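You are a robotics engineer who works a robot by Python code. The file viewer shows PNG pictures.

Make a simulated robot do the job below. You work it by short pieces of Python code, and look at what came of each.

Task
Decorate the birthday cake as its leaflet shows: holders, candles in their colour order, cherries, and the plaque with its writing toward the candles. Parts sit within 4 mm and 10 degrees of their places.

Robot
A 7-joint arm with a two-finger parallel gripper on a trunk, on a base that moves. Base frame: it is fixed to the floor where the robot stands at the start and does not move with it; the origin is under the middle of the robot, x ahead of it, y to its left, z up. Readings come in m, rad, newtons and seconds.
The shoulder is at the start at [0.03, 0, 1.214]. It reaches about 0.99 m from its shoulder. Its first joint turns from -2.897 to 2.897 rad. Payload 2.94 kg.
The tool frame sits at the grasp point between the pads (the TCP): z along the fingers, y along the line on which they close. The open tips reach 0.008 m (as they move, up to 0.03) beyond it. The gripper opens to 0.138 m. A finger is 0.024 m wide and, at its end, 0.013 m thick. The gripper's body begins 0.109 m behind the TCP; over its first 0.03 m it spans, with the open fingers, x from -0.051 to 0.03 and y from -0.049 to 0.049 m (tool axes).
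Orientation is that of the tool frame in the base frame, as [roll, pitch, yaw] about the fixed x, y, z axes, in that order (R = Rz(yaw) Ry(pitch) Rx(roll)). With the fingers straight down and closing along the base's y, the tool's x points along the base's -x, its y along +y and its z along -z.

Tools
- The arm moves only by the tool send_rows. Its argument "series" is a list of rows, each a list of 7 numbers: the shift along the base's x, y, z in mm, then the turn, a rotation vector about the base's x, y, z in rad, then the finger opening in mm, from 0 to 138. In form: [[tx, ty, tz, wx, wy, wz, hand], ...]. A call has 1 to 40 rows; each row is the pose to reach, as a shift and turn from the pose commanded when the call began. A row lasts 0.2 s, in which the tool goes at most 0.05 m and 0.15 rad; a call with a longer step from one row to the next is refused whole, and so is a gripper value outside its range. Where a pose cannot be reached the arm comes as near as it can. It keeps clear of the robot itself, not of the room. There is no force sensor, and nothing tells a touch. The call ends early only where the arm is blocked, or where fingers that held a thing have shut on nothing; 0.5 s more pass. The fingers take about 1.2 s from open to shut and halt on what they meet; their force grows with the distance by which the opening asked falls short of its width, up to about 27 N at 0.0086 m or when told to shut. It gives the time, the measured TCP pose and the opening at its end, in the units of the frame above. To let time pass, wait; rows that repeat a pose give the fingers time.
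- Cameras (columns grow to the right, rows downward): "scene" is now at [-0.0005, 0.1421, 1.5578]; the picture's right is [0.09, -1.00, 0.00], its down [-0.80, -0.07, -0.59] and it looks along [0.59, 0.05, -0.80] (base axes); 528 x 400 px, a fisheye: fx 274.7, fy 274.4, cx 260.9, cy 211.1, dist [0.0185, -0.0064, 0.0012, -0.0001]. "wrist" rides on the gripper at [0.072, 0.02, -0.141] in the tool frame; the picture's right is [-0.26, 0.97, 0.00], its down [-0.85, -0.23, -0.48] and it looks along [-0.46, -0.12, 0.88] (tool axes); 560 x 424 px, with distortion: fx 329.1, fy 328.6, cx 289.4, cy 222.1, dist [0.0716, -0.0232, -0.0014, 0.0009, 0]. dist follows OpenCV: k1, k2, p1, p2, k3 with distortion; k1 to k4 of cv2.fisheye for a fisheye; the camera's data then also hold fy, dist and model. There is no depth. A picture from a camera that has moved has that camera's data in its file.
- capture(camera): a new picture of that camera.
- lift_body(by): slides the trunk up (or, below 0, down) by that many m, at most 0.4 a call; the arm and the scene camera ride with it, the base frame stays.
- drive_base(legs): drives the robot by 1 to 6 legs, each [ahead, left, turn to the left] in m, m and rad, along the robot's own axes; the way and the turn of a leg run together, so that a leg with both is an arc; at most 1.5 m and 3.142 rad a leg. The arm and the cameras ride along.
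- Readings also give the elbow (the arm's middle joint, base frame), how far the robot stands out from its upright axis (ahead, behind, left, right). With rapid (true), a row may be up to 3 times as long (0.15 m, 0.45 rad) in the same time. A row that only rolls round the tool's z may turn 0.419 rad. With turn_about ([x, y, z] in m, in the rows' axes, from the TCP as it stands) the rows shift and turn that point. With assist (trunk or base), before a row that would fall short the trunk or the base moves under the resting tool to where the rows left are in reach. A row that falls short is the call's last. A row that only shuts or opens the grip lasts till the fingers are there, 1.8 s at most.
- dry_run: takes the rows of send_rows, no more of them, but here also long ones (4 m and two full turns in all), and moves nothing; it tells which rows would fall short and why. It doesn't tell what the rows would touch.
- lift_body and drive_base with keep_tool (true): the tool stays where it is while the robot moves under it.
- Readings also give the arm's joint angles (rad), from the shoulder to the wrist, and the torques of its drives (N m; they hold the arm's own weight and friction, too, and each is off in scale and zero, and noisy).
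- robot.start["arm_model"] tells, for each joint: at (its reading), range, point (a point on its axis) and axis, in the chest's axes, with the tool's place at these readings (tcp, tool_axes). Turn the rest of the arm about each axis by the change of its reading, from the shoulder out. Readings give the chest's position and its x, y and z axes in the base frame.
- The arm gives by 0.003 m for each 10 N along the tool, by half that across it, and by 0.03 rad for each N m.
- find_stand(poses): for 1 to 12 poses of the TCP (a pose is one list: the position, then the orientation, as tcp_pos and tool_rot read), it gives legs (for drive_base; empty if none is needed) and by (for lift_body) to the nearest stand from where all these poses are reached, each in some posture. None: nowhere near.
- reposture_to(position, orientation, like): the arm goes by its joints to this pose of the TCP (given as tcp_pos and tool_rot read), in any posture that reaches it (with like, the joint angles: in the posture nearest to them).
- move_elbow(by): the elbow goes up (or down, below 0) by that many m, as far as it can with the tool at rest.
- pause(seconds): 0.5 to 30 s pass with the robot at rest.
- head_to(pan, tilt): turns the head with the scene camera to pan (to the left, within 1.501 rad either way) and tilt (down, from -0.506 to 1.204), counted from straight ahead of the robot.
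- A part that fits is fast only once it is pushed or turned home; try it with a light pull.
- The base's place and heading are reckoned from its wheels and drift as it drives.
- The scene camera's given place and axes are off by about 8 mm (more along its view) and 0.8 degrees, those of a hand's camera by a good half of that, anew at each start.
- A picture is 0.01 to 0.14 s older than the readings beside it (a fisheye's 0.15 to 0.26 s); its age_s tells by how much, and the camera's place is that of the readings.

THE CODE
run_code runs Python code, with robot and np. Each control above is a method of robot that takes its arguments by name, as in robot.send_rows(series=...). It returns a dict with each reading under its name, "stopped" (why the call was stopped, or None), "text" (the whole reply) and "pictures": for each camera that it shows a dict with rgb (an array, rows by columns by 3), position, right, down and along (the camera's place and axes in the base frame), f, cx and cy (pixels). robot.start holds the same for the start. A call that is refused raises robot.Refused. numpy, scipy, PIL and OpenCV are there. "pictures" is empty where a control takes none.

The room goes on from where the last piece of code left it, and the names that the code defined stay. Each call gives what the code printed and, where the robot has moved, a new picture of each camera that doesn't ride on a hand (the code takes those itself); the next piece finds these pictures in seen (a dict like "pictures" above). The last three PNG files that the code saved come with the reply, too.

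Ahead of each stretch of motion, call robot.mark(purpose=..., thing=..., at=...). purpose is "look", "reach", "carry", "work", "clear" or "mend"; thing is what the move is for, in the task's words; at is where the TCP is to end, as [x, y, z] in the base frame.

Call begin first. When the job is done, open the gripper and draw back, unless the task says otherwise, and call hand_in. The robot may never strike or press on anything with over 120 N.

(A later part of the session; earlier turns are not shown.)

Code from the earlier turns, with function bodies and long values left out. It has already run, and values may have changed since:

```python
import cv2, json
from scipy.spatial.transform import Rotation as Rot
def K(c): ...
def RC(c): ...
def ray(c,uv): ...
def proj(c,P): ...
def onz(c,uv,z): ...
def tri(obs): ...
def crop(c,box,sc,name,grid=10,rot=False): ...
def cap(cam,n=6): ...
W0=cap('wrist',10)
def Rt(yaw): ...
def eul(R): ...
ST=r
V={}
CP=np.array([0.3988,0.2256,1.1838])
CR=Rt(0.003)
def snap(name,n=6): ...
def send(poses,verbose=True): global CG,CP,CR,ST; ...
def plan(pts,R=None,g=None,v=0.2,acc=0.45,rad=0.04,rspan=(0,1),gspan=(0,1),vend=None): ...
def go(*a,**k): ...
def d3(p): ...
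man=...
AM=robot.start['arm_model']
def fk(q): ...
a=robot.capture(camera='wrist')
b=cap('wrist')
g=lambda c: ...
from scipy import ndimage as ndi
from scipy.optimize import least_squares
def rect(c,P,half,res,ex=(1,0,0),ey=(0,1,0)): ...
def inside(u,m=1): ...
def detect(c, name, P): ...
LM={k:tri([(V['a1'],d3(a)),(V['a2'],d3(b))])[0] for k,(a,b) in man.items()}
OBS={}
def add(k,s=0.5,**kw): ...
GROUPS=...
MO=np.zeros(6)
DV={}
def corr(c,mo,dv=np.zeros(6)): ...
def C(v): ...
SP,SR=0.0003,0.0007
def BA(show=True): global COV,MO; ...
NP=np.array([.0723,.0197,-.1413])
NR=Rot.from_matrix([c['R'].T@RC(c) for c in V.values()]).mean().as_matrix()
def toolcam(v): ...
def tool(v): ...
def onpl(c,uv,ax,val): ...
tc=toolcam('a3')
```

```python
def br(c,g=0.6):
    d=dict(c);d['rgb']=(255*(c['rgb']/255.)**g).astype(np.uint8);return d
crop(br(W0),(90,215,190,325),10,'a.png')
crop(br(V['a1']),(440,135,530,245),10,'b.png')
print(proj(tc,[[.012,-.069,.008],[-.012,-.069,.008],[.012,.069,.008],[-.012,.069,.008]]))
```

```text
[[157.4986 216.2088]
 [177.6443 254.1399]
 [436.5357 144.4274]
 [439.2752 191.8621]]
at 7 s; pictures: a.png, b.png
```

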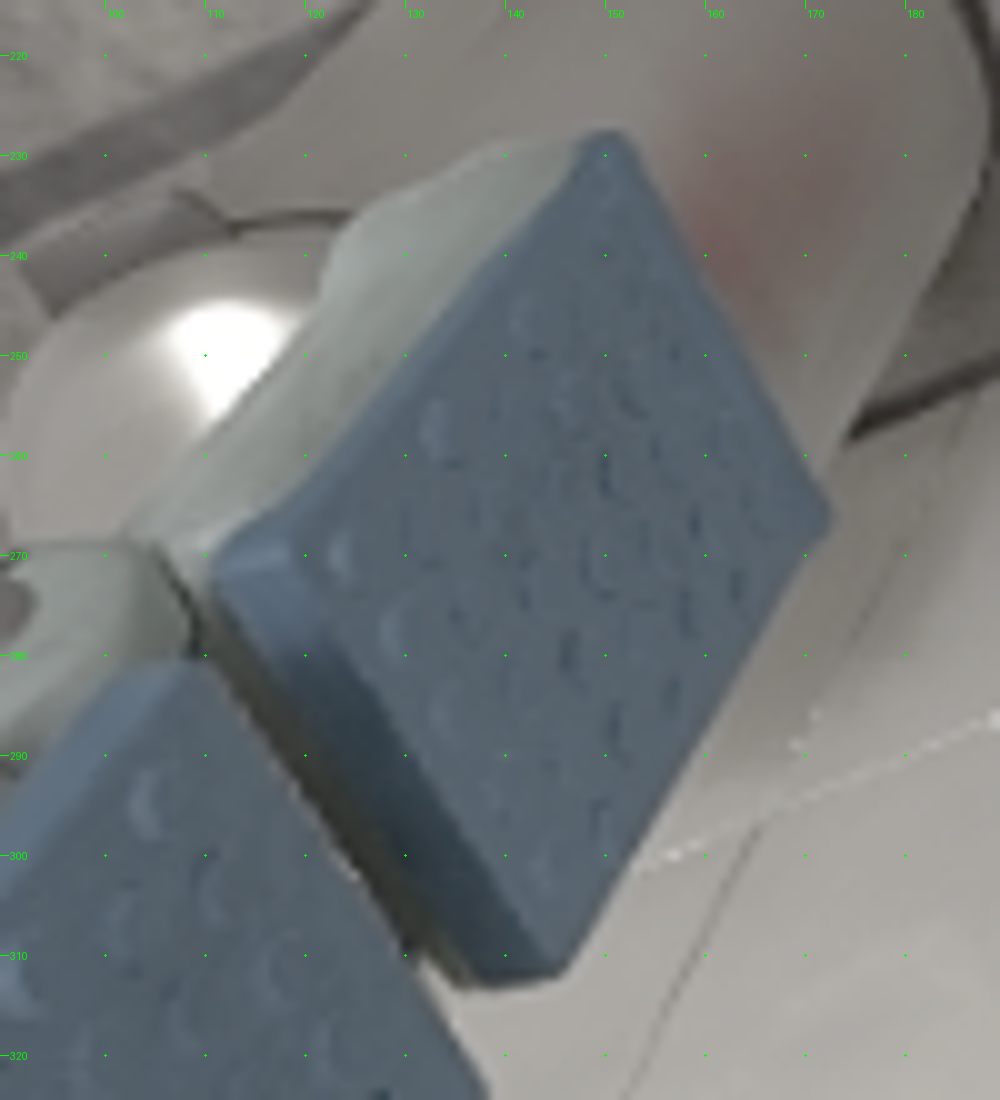

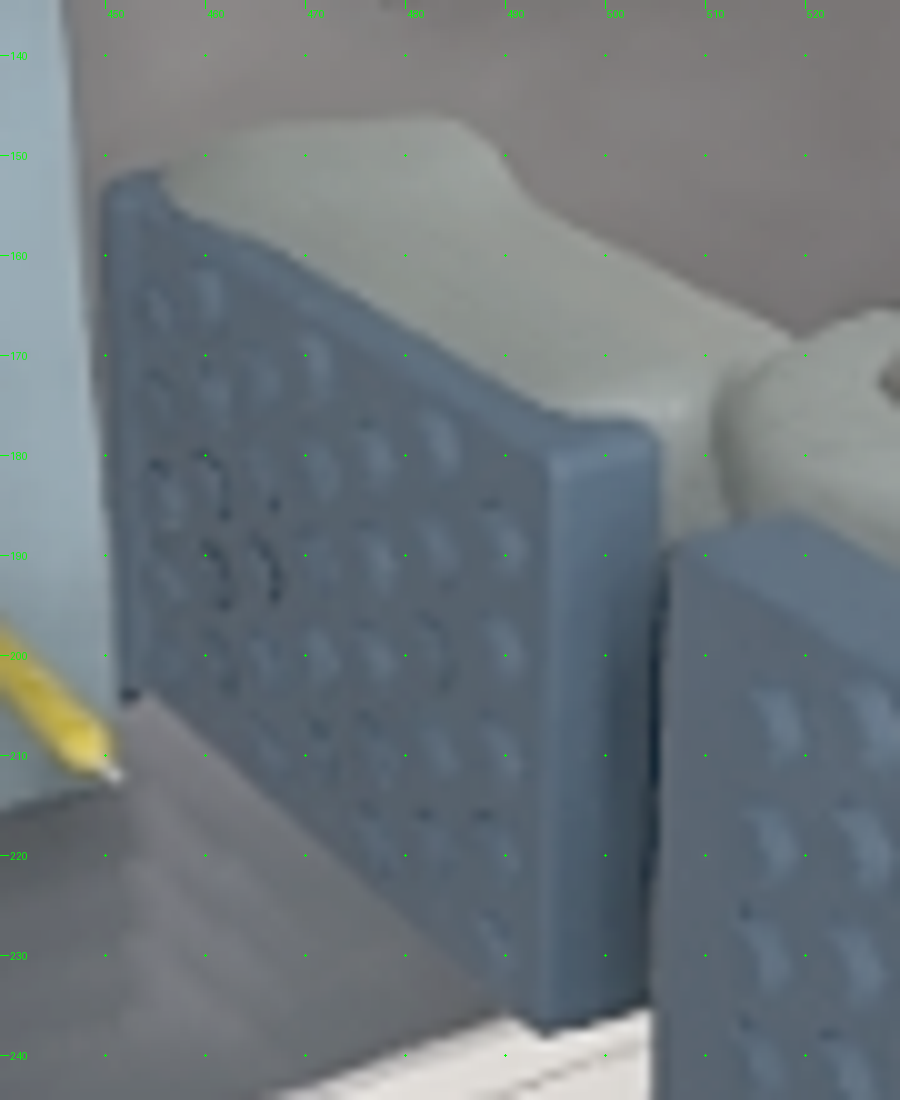

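```python
for n,uv,y in [('L tip near',(152,227),-.069),('L tip far',(173.3,266),-.069),('L top far',(145.5,312.5),-.069),('L top near',(118.5,267),-.069),('R tip near',(449.5,152.3),.069),('R tip far',(451.5,202),.069),('R top far',(494.5,238.5),.069),('R top near',(495,178.5),.069)]:
    print(n,onpl(tc,uv,1,y))
print(onpl(tc,(258,184.5),1,-.0165),onpl(tc,(271.5,223),1,-.0165),onpl(tc,(324.7,167.5),1,.0183))
print(onpl(tc,d3((683,584)),0,.012),onpl(tc,d3((1079,482)),0,.012),onpl(tc,d3((729,692)),0,-.012))
```

```text
L tip near [ 0.0108 -0.069  -0.001 ]
L tip far [-0.0133 -0.069  -0.0011]
L top far [-0.0118 -0.069  -0.0359]
L top near [ 0.0118 -0.069  -0.0348]
R tip near [ 0.0125  0.069  -0.0058]
R tip far [-0.011   0.069  -0.0057]
R top far [-0.0089  0.069  -0.0404]
R top near [ 0.0141  0.069  -0.0399]
[ 0.0119 -0.0165  0.0172] [-0.012  -0.0165  0.0178] [ 0.0186  0.0183 -0.0018]
[ 0.012  -0.0326  0.014 ] [0.012  0.0354 0.0137] [-0.012  -0.0332  0.0175]
at 7 s; pictures: none, as the robot has not moved
```

```python
YT=-np.pi/2+np.arctan2(LM['ch4'][0]-LM['ch1'][0],LM['ch1'][1]-LM['ch4'][1]);print(YT)
YH=YT+np.pi/6
go([(0.4865,0.3328,0.885)],R=Rt(YH),g=30,acc=0.25)
c=snap('a4')
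def auto(v,names,s=0.15):
    for k in names:
        o=detect(C(v),k,LM[k])
        if o is not None:
            ok=o[1][1]/o[1][0]<1.08
            print(v,k,np.round(o[0],1),np.round(o[1],1),'off',np.round(o[0]-proj(C(v),LM[k]),1),ok)
            if ok: OBS[v,k]=(o[0],s)
auto('a4',['ch1','ch2','ch3','ch4','ho1','ho2','ho3'],.2)
```

```text
-1.528916649042759
rows 6 t 8.4 cmd [0.4865 0.3328 0.885 ] err mm [-0.1  0.2 -1. ] rot err [-0.0042 -0.0046  0.0047] gap 0.032 trunk [-0.434, 0.02] 
  q [-0.188, 0.819, 0.244, 1.803, -0.347, 0.56, 1.66] tq [0.96, -19.01, 1.37, -4.2, 0.03, -0.09, 0.09]
a4 ch2 [207.5  88.5] [19.3 19.7] off [-1.5 -0.2] True
a4 ch3 [198.7 156. ] [19.5 19.8] off [-1.7  0. ] True
a4 ch4 [191.6 210.7] [19.7 19.8] off [-1.5 -0.4] True
a4 ho1 [335.5  41.5] [18.4 18.4] off [-1.1 -0.1] True
a4 ho2 [312.4 119.8] [18.4 18.5] off [-1.1  0. ] True
a4 ho3 [293.9 182.1] [18.3 19.1] off [-1.2 -0.2] True
at 8 s; pictures: scene, w.png
```

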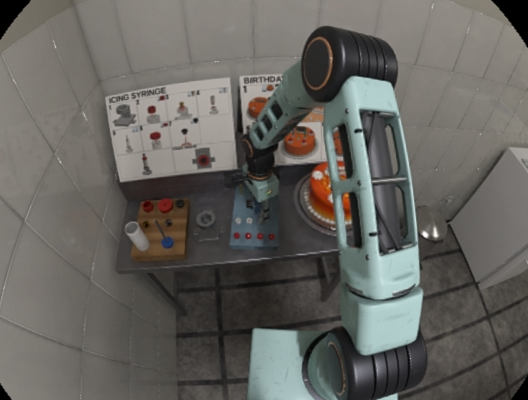

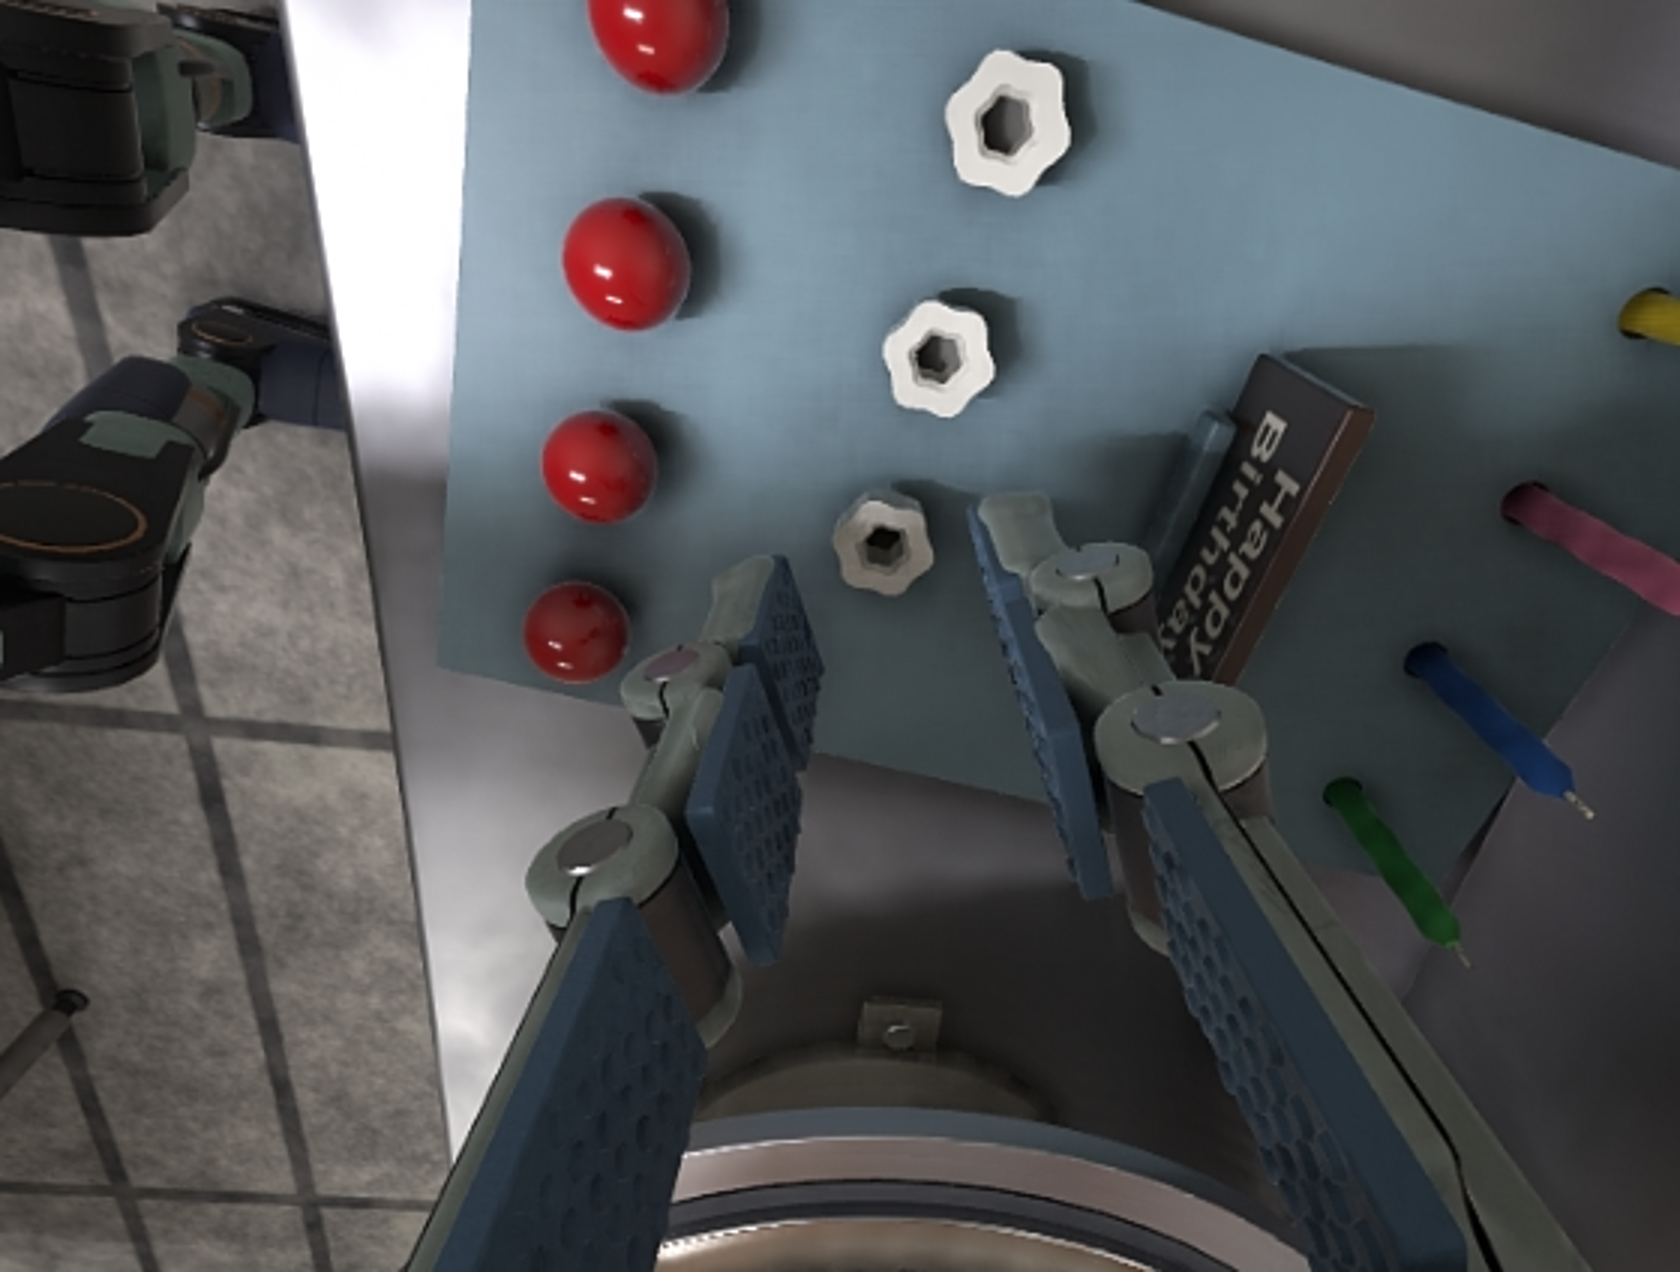

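```python
OBS['a4','ho3']=(OBS['a4','ho3'][0]+[0,.6],.5)
add('blueTip',.5,a4=d3((1589,814)));add('greenTip',.6,a4=d3((1468,965)));add('blueBase',.6,a4=d3((1427,662)));add('greenBase',.6,a4=d3((1344,794)));add('pinkBase',.6,a4=d3((1527,503)));add('plBLf',.6,a4=d3((1260,353)));add('plTLb',.6,a4=d3((1377,410)));add('trFR',.7,a4=d3((437,664)))
BA()
print(tool('a4'))
def hexang(c,P):
    im,X,u=rect(c,P,.013,.0002);s=im[...,0];n=s.shape[0]//2
    hi=np.percentile(s[n-45:n+45,n-45:n+45],75);lo=np.percentile(s,25);m=ndi.binary_fill_holes(s>lo+.7*(hi-lo))
    z=X[m][:,0]+1j*X[m][:,1];z-=z.mean();return np.degrees(np.angle(np.sum(z**6)))/6
for v in ['a3','a4']: print([hexang(C(v),LM[k]) for k in ['ho1','ho2','ho3']])
tc=toolcam('a4');print(tc['position'])
print('L near',onpl(tc,(258,185),0,.012),'R near',onpl(tc,(325,167.5),0,.012),'L far',onpl(tc,(271.5,223),0,-.012))
p,R=tool('a4');print('holder in tool',R.T@(LM['ho3']-p))
```

```text
mount [-1.82  4.1   1.97 -1.82 -4.01 -1.14] sd [0.98 1.75 2.93 1.59 2.56 3.96]
a1 dv [-0.03 -0.06  0.05 -0.37  0.    0.47] rms 0.44 []
a2 dv [ 0.04  0.11 -0.13  0.63 -0.11 -0.83] rms 0.45 []
a3 dv [-0.17  0.02  0.16 -0.27  0.23 -0.05] rms 0.4 []
a4 dv [ 0.16 -0.06 -0.08 -0.07 -0.09  0.31] rms 0.44 []
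blueBase [0.6061 0.3373 0.8376] [0.7 0.7 3.4]
blueTip [0.6057 0.3376 0.8908] [0.7 0.7 3.4]
ch1 [0.4291 0.4019 0.8455] [0.9 0.7 3.4]
ch2 [0.4305 0.366  0.8455] [0.7 0.7 3.4]
ch3 [0.4321 0.3301 0.8454] [0.6 0.6 3.4]
ch4 [0.4336 0.2945 0.8454] [0.6 0.6 3.4]
greenBase [0.6076 0.3016 0.8375] [0.6 0.7 3.4]
greenTip [0.6072 0.3018 0.8906] [0.7 0.8 3.4]
hL [0.54   0.1292 0.9779] [0.8 0.5 3.4]
hM [0.5297 0.0886 0.9779] [0.9 0.6 3.4]
hR [0.5546 0.0549 0.9779] [1.1 0.6 3.4]
ho1 [0.484  0.4041 0.8501] [0.8 0.6 3.4]
ho2 [0.4854 0.3684 0.8501] [0.7 0.6 3.4]
ho3 [0.4868 0.3327 0.8501] [0.6 0.6 3.4]
pinkBase [0.6046 0.3733 0.8375] [0.8 0.7 3.4]
pinkTip [0.6046 0.3734 0.891 ] [0.8 0.7 3.4]
plBLf [0.5426 0.3843 0.837 ] [0.9 0.6 3.6]
plTLb [0.5466 0.3848 0.8762] [0.8 0.6 3.5]
plTRb [0.5495 0.3215 0.8762] [0.7 0.6 3.5]
rBL [0.5765 0.1667 0.9847] [1.5 1.3 3.8]
rBR [0.6021 0.035  0.9847] [2.  1.9 3.8]
rFL [0.4905 0.1243 0.9847] [1.3 1.4 3.8]
rFR [0.5071 0.042  0.9847] [1.6 1.8 3.8]
trFL [0.4    0.4214 0.8376] [1.  0.9 3.4]
trFR [0.4054 0.2741 0.8376] [0.7 0.9 3.4]
yelBase [0.6031 0.409  0.8375] [1.  0.8 3.4]
yelTip [0.603  0.4091 0.8908] [0.9 0.8 3.4]
(array([0.4869, 0.3321, 0.8842]), array([[-0.5387,  0.8425,  0.0029],
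       [ 0.8425,  0.5387, -0.0038],
       [-0.0047,  0.0004, -1.    ]]))
[np.float64(2.271933109069095), np.float64(2.2378780523172916), np.float64(2.0837603825062176)]
[np.float64(2.6390050152577555), np.float64(2.319007410265265), np.float64(14.511384549646428)]
[ 0.0684  0.0168 -0.1415]
L near [ 0.012  -0.0157  0.0138] R near [0.012  0.0189 0.0141] L far [-0.012  -0.0159  0.0162]
holder in tool [0.0007 0.0003 0.0341]
at 8 s; pictures: none, as the robot has not moved
```

```python
def grip(g,n=1): return send([(CP.copy(),CR,g)]*n)
robot.mark(purpose='reach',thing='holder',at=[0.4866,0.333,0.8575])
go([(0.4862,0.3328,0.8578)],acc=0.15)
c=snap('a5'); auto('a5',['ch1','ch2','ch3','ch4','ho1','ho2','ho3'],.2)
print(tool('a5'))
crop(br(c),(220,140,400,290),8,'a.png')
```

```text
rows 5 t 9.7 cmd [0.4862 0.3328 0.8578] err mm [-0.6  0.1 -0.2] rot err [-0.0039 -0.0032  0.0007] gap 0.032 trunk [-0.434, 0.02] 
  q [-0.209, 0.874, 0.218, 1.792, -0.356, 0.511, 1.672] tq [0.21, -19.78, 1.68, -4.17, -0.13, -0.1, 0.02]
a5 ch2 [197.1  98.9] [18.8 19.5] off [ 2.2 -0. ] True
a5 ch3 [188.6 174.5] [19.3 19.7] off [ 2.1 -0.8] True
a5 ch4 [181.3 234.6] [19.4 19.6] off [ 1.8 -1.2] True
a5 ho1 [346.5  44.2] [18.2 18.3] off [1.6 0.5] True
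a5 ho2 [318.7 134.3] [18.2 18.3] off [ 1.5 -0.3] True
a5 ho3 [297.2 203.6] [17.9 19.4] off [ 1.4 -1.3] False
(array([0.4861, 0.3325, 0.8563]), array([[-0.5356,  0.8444,  0.0041],
       [ 0.8444,  0.5357, -0.0029],
       [-0.0046,  0.0019, -1.    ]]))
at 10 s; pictures: scene, w.png, a.png
```

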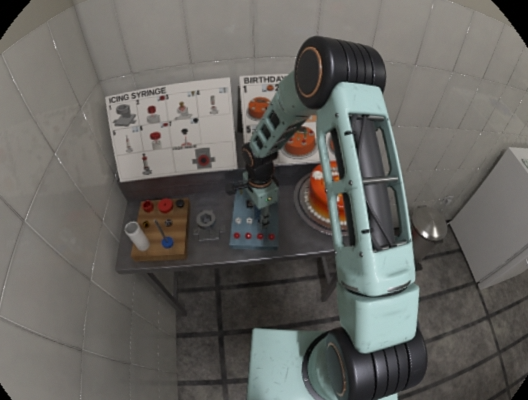

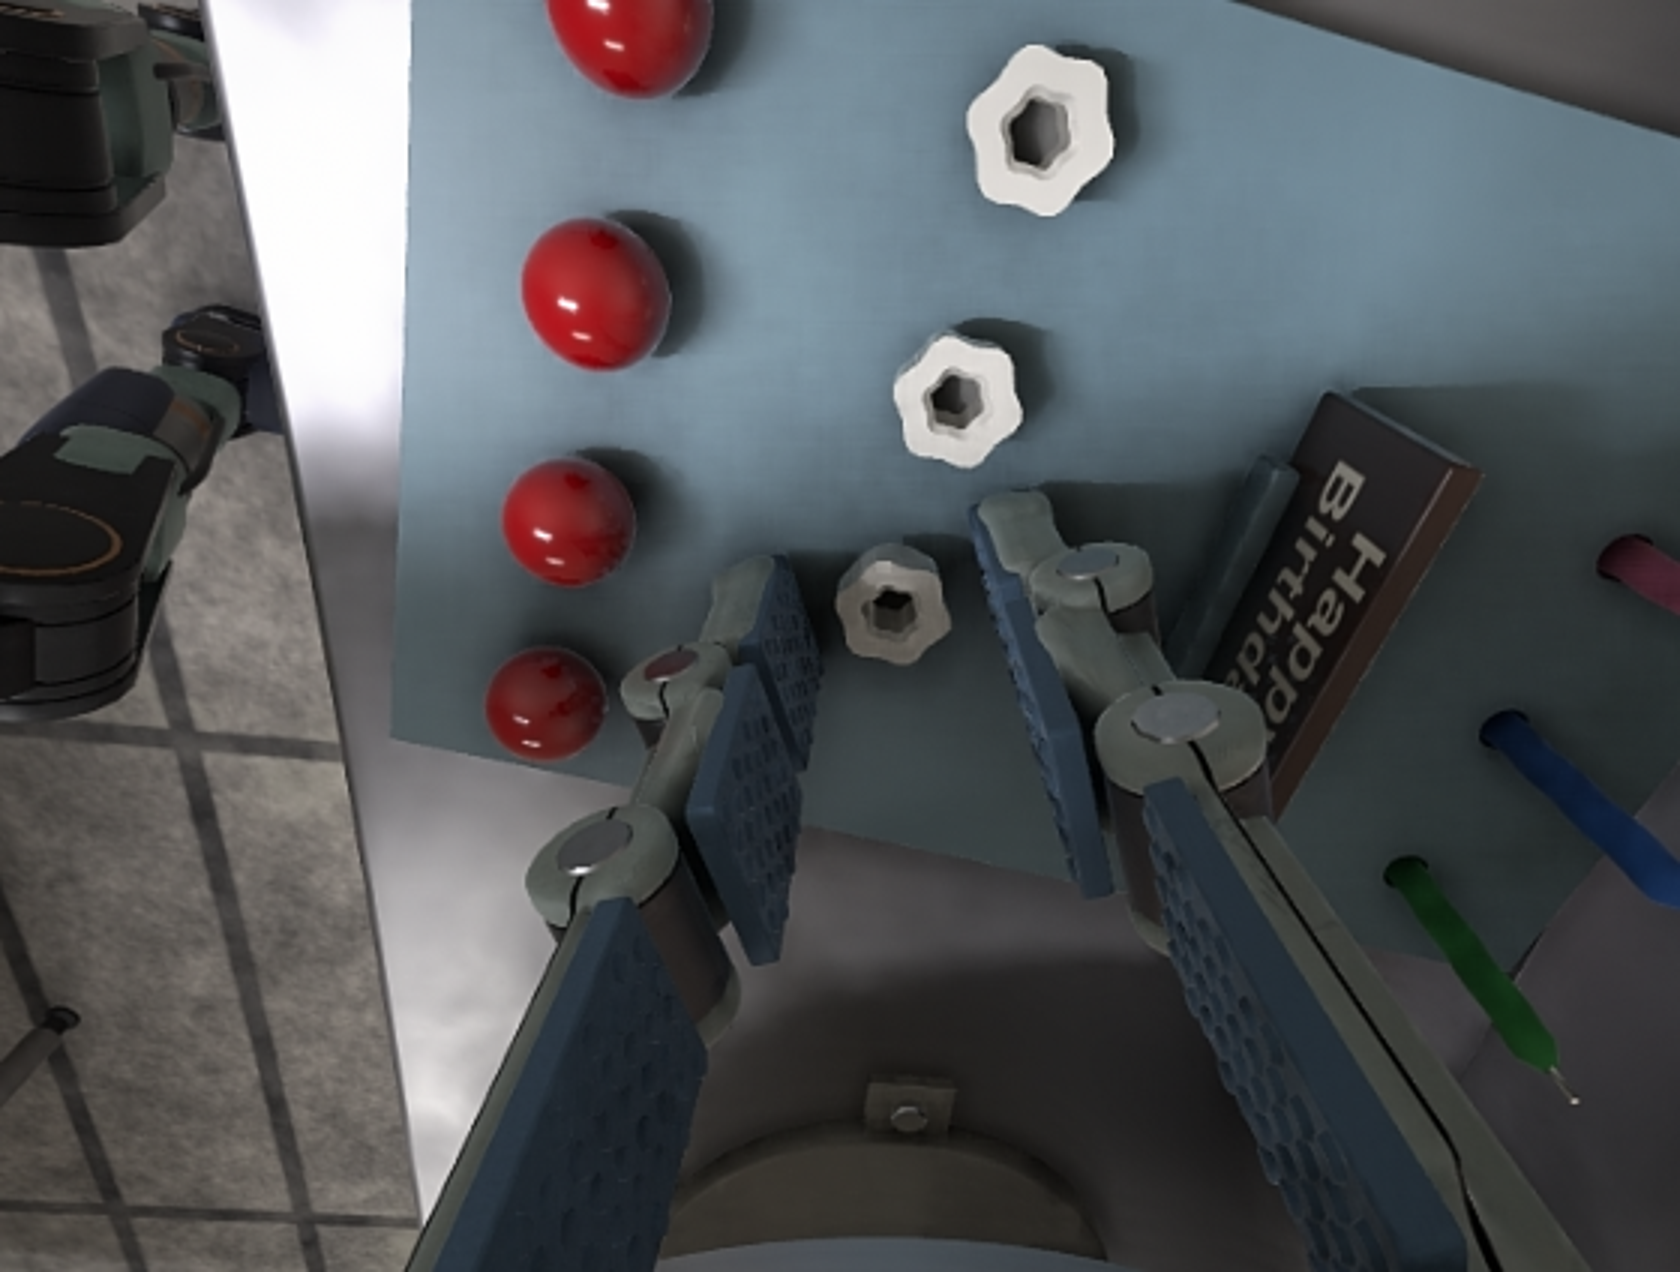

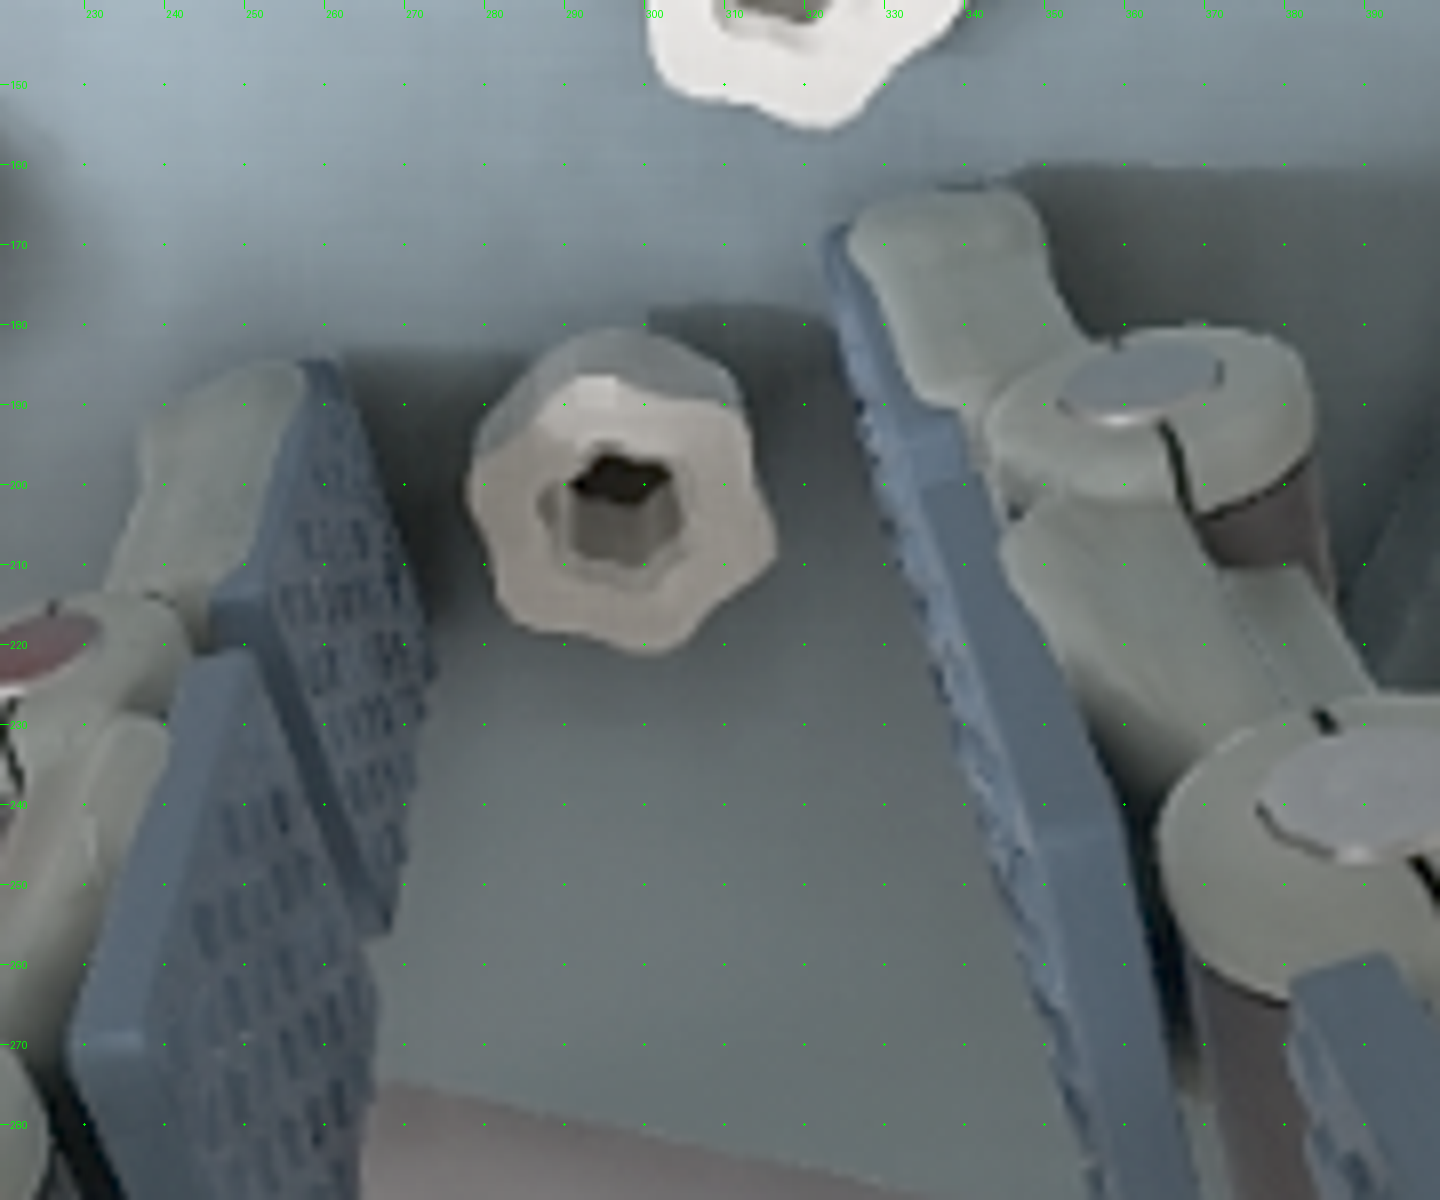

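```python
SP,SR=0.0005,0.0012
grip(10)
c=snap('a6'); auto('a6',['ch2','ch3','ch4','ho1','ho2'],.2)
crop(br(c),(220,140,400,290),8,'a.png')
```

```text
rows 1 t 10.8 cmd [0.4862 0.3328 0.8578] err mm [-0.7  0.1 -0.3] rot err [-0.0039 -0.0032  0.0007] gap 0.0176 trunk [-0.434, 0.02] 
  q [-0.209, 0.874, 0.218, 1.792, -0.356, 0.511, 1.672] tq [0.41, -19.19, 1.66, -4.72, -0.07, -0.02, 0.0]
a6 ch2 [197.2  98.9] [18.8 19.5] off [ 2.2 -0.1] True
a6 ch3 [188.6 174.7] [19.2 19.7] off [ 1.9 -0.7] True
a6 ch4 [181.3 234.7] [19.3 19.5] off [ 1.7 -1.2] True
a6 ho1 [346.6  44.3] [18.2 18.3] off [1.5 0.5] True
a6 ho2 [318.9 134.3] [18.2 18.3] off [ 1.5 -0.4] True
at 11 s; pictures: scene, w.png, a.png
```

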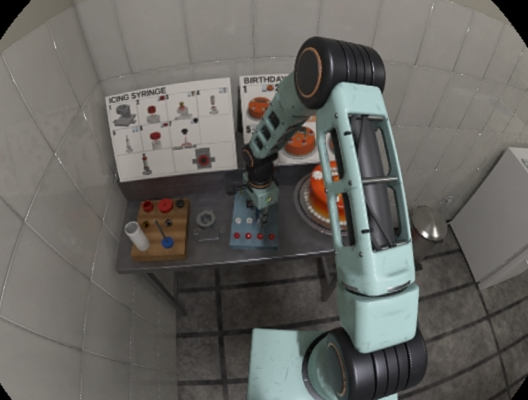

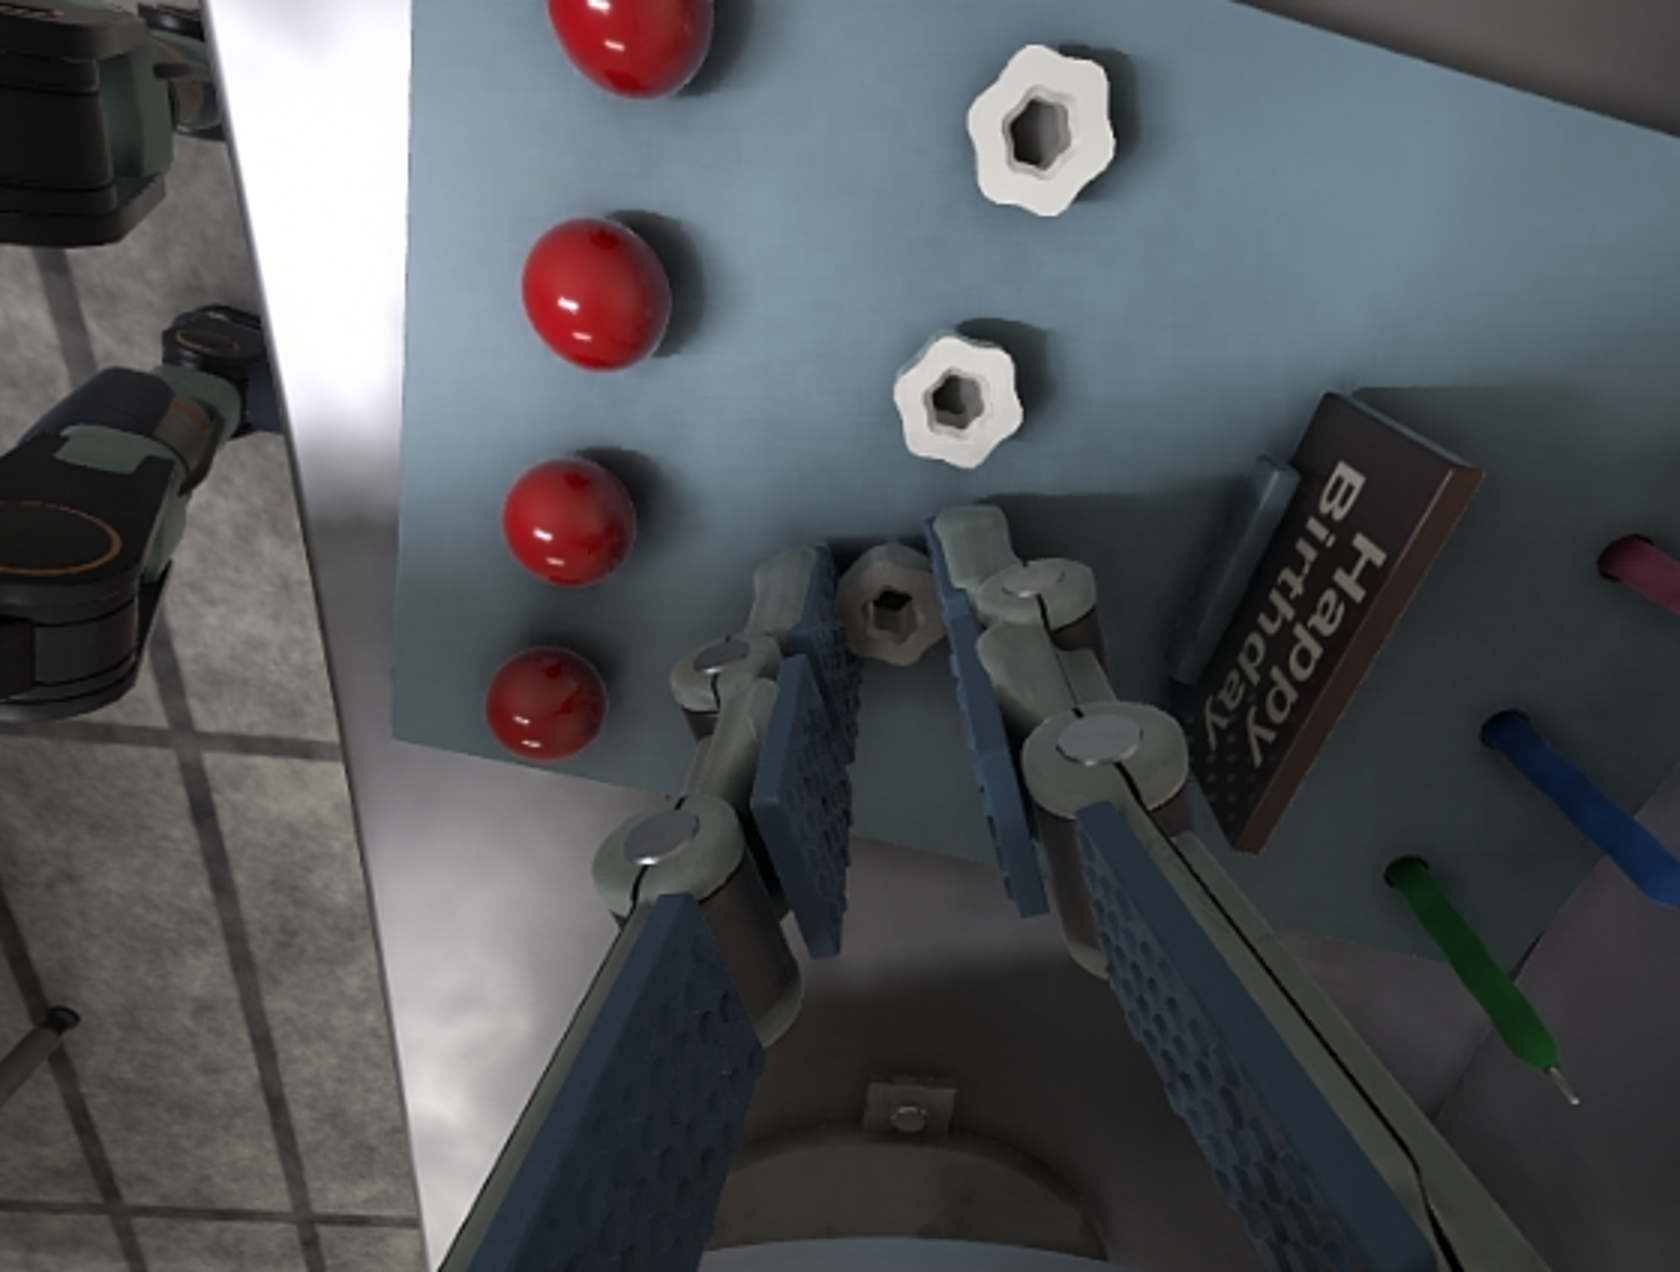

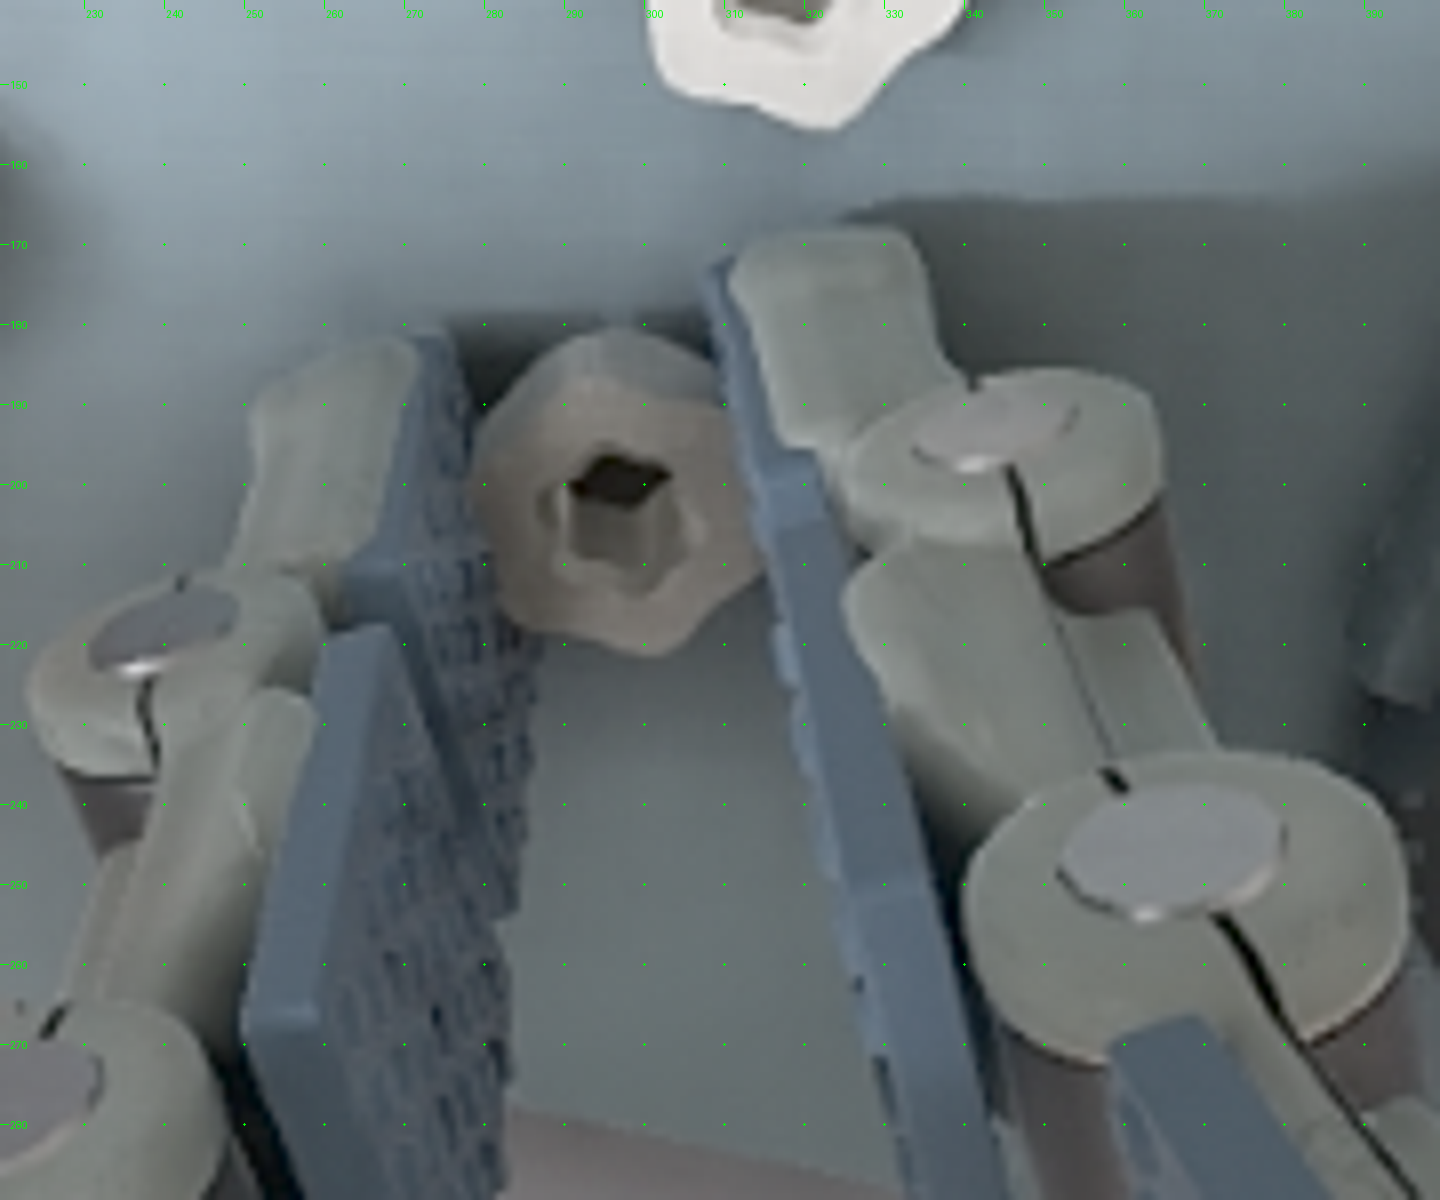

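```python
for k in [k for k in OBS if k[0]=='a6']: del OBS[k]
add('ho3',.4,a5=(297.2,203.8));add('greenTip',.5,a5=d3((1575,1101)));add('blueBase',.6,a5=d3((1504,730)));add('greenBase',.6,a5=d3((1407,873)));add('plBLf',.6,a5=d3((1328,391)));add('plTLb',.6,a5=d3((1485,473)));add('plTRb',.6,a5=d3((1257,855)));add('trFR',.7,a5=d3((390,738)))
YC=-np.pi/2+np.arctan2(LM['hR'][0]-LM['hL'][0],LM['hL'][1]-LM['hR'][1]);print(YC)
robot.mark(purpose='carry',thing='holder',at=[0.5546,0.0549,0.997])
go([(0.4862,0.3328,1.075),(0.5546,0.0549,1.075),(0.5546,0.0549,1.05)],R=Rt(YC+np.pi/6),rad=[0.13,0.04],acc=0.25,rspan=(0.15,0.9))
c=snap('b1'); auto('b1',['hL','hM','hR'],.2)
crop(br(c),(220,110,400,260),8,'a.png')
```

```text
-1.3770464733251737
rows 16 t 14.4 cmd [0.5546 0.0549 1.05  ] err mm [ 1.3 -0.4 -0.1] rot err [-0.0027 -0.0015 -0.0001] gap 0.0176 trunk [-0.434, 0.02] 
  q [0.419, 0.609, 0.326, 1.595, -0.225, 0.974, 0.838] tq [-0.13, -18.74, 1.56, -7.26, -0.09, -0.04, 0.05]
b1 hL [327.5  32.3] [12.3 12.4] off [-1.2  3.4] True
b1 hM [279.6  95. ] [12.4 12.4] off [-0.8  2.4] True
b1 hR [291.9 161.1] [12.4 12.5] off [-0.8  1.7] True
at 14 s; pictures: scene, w.png, a.png
```

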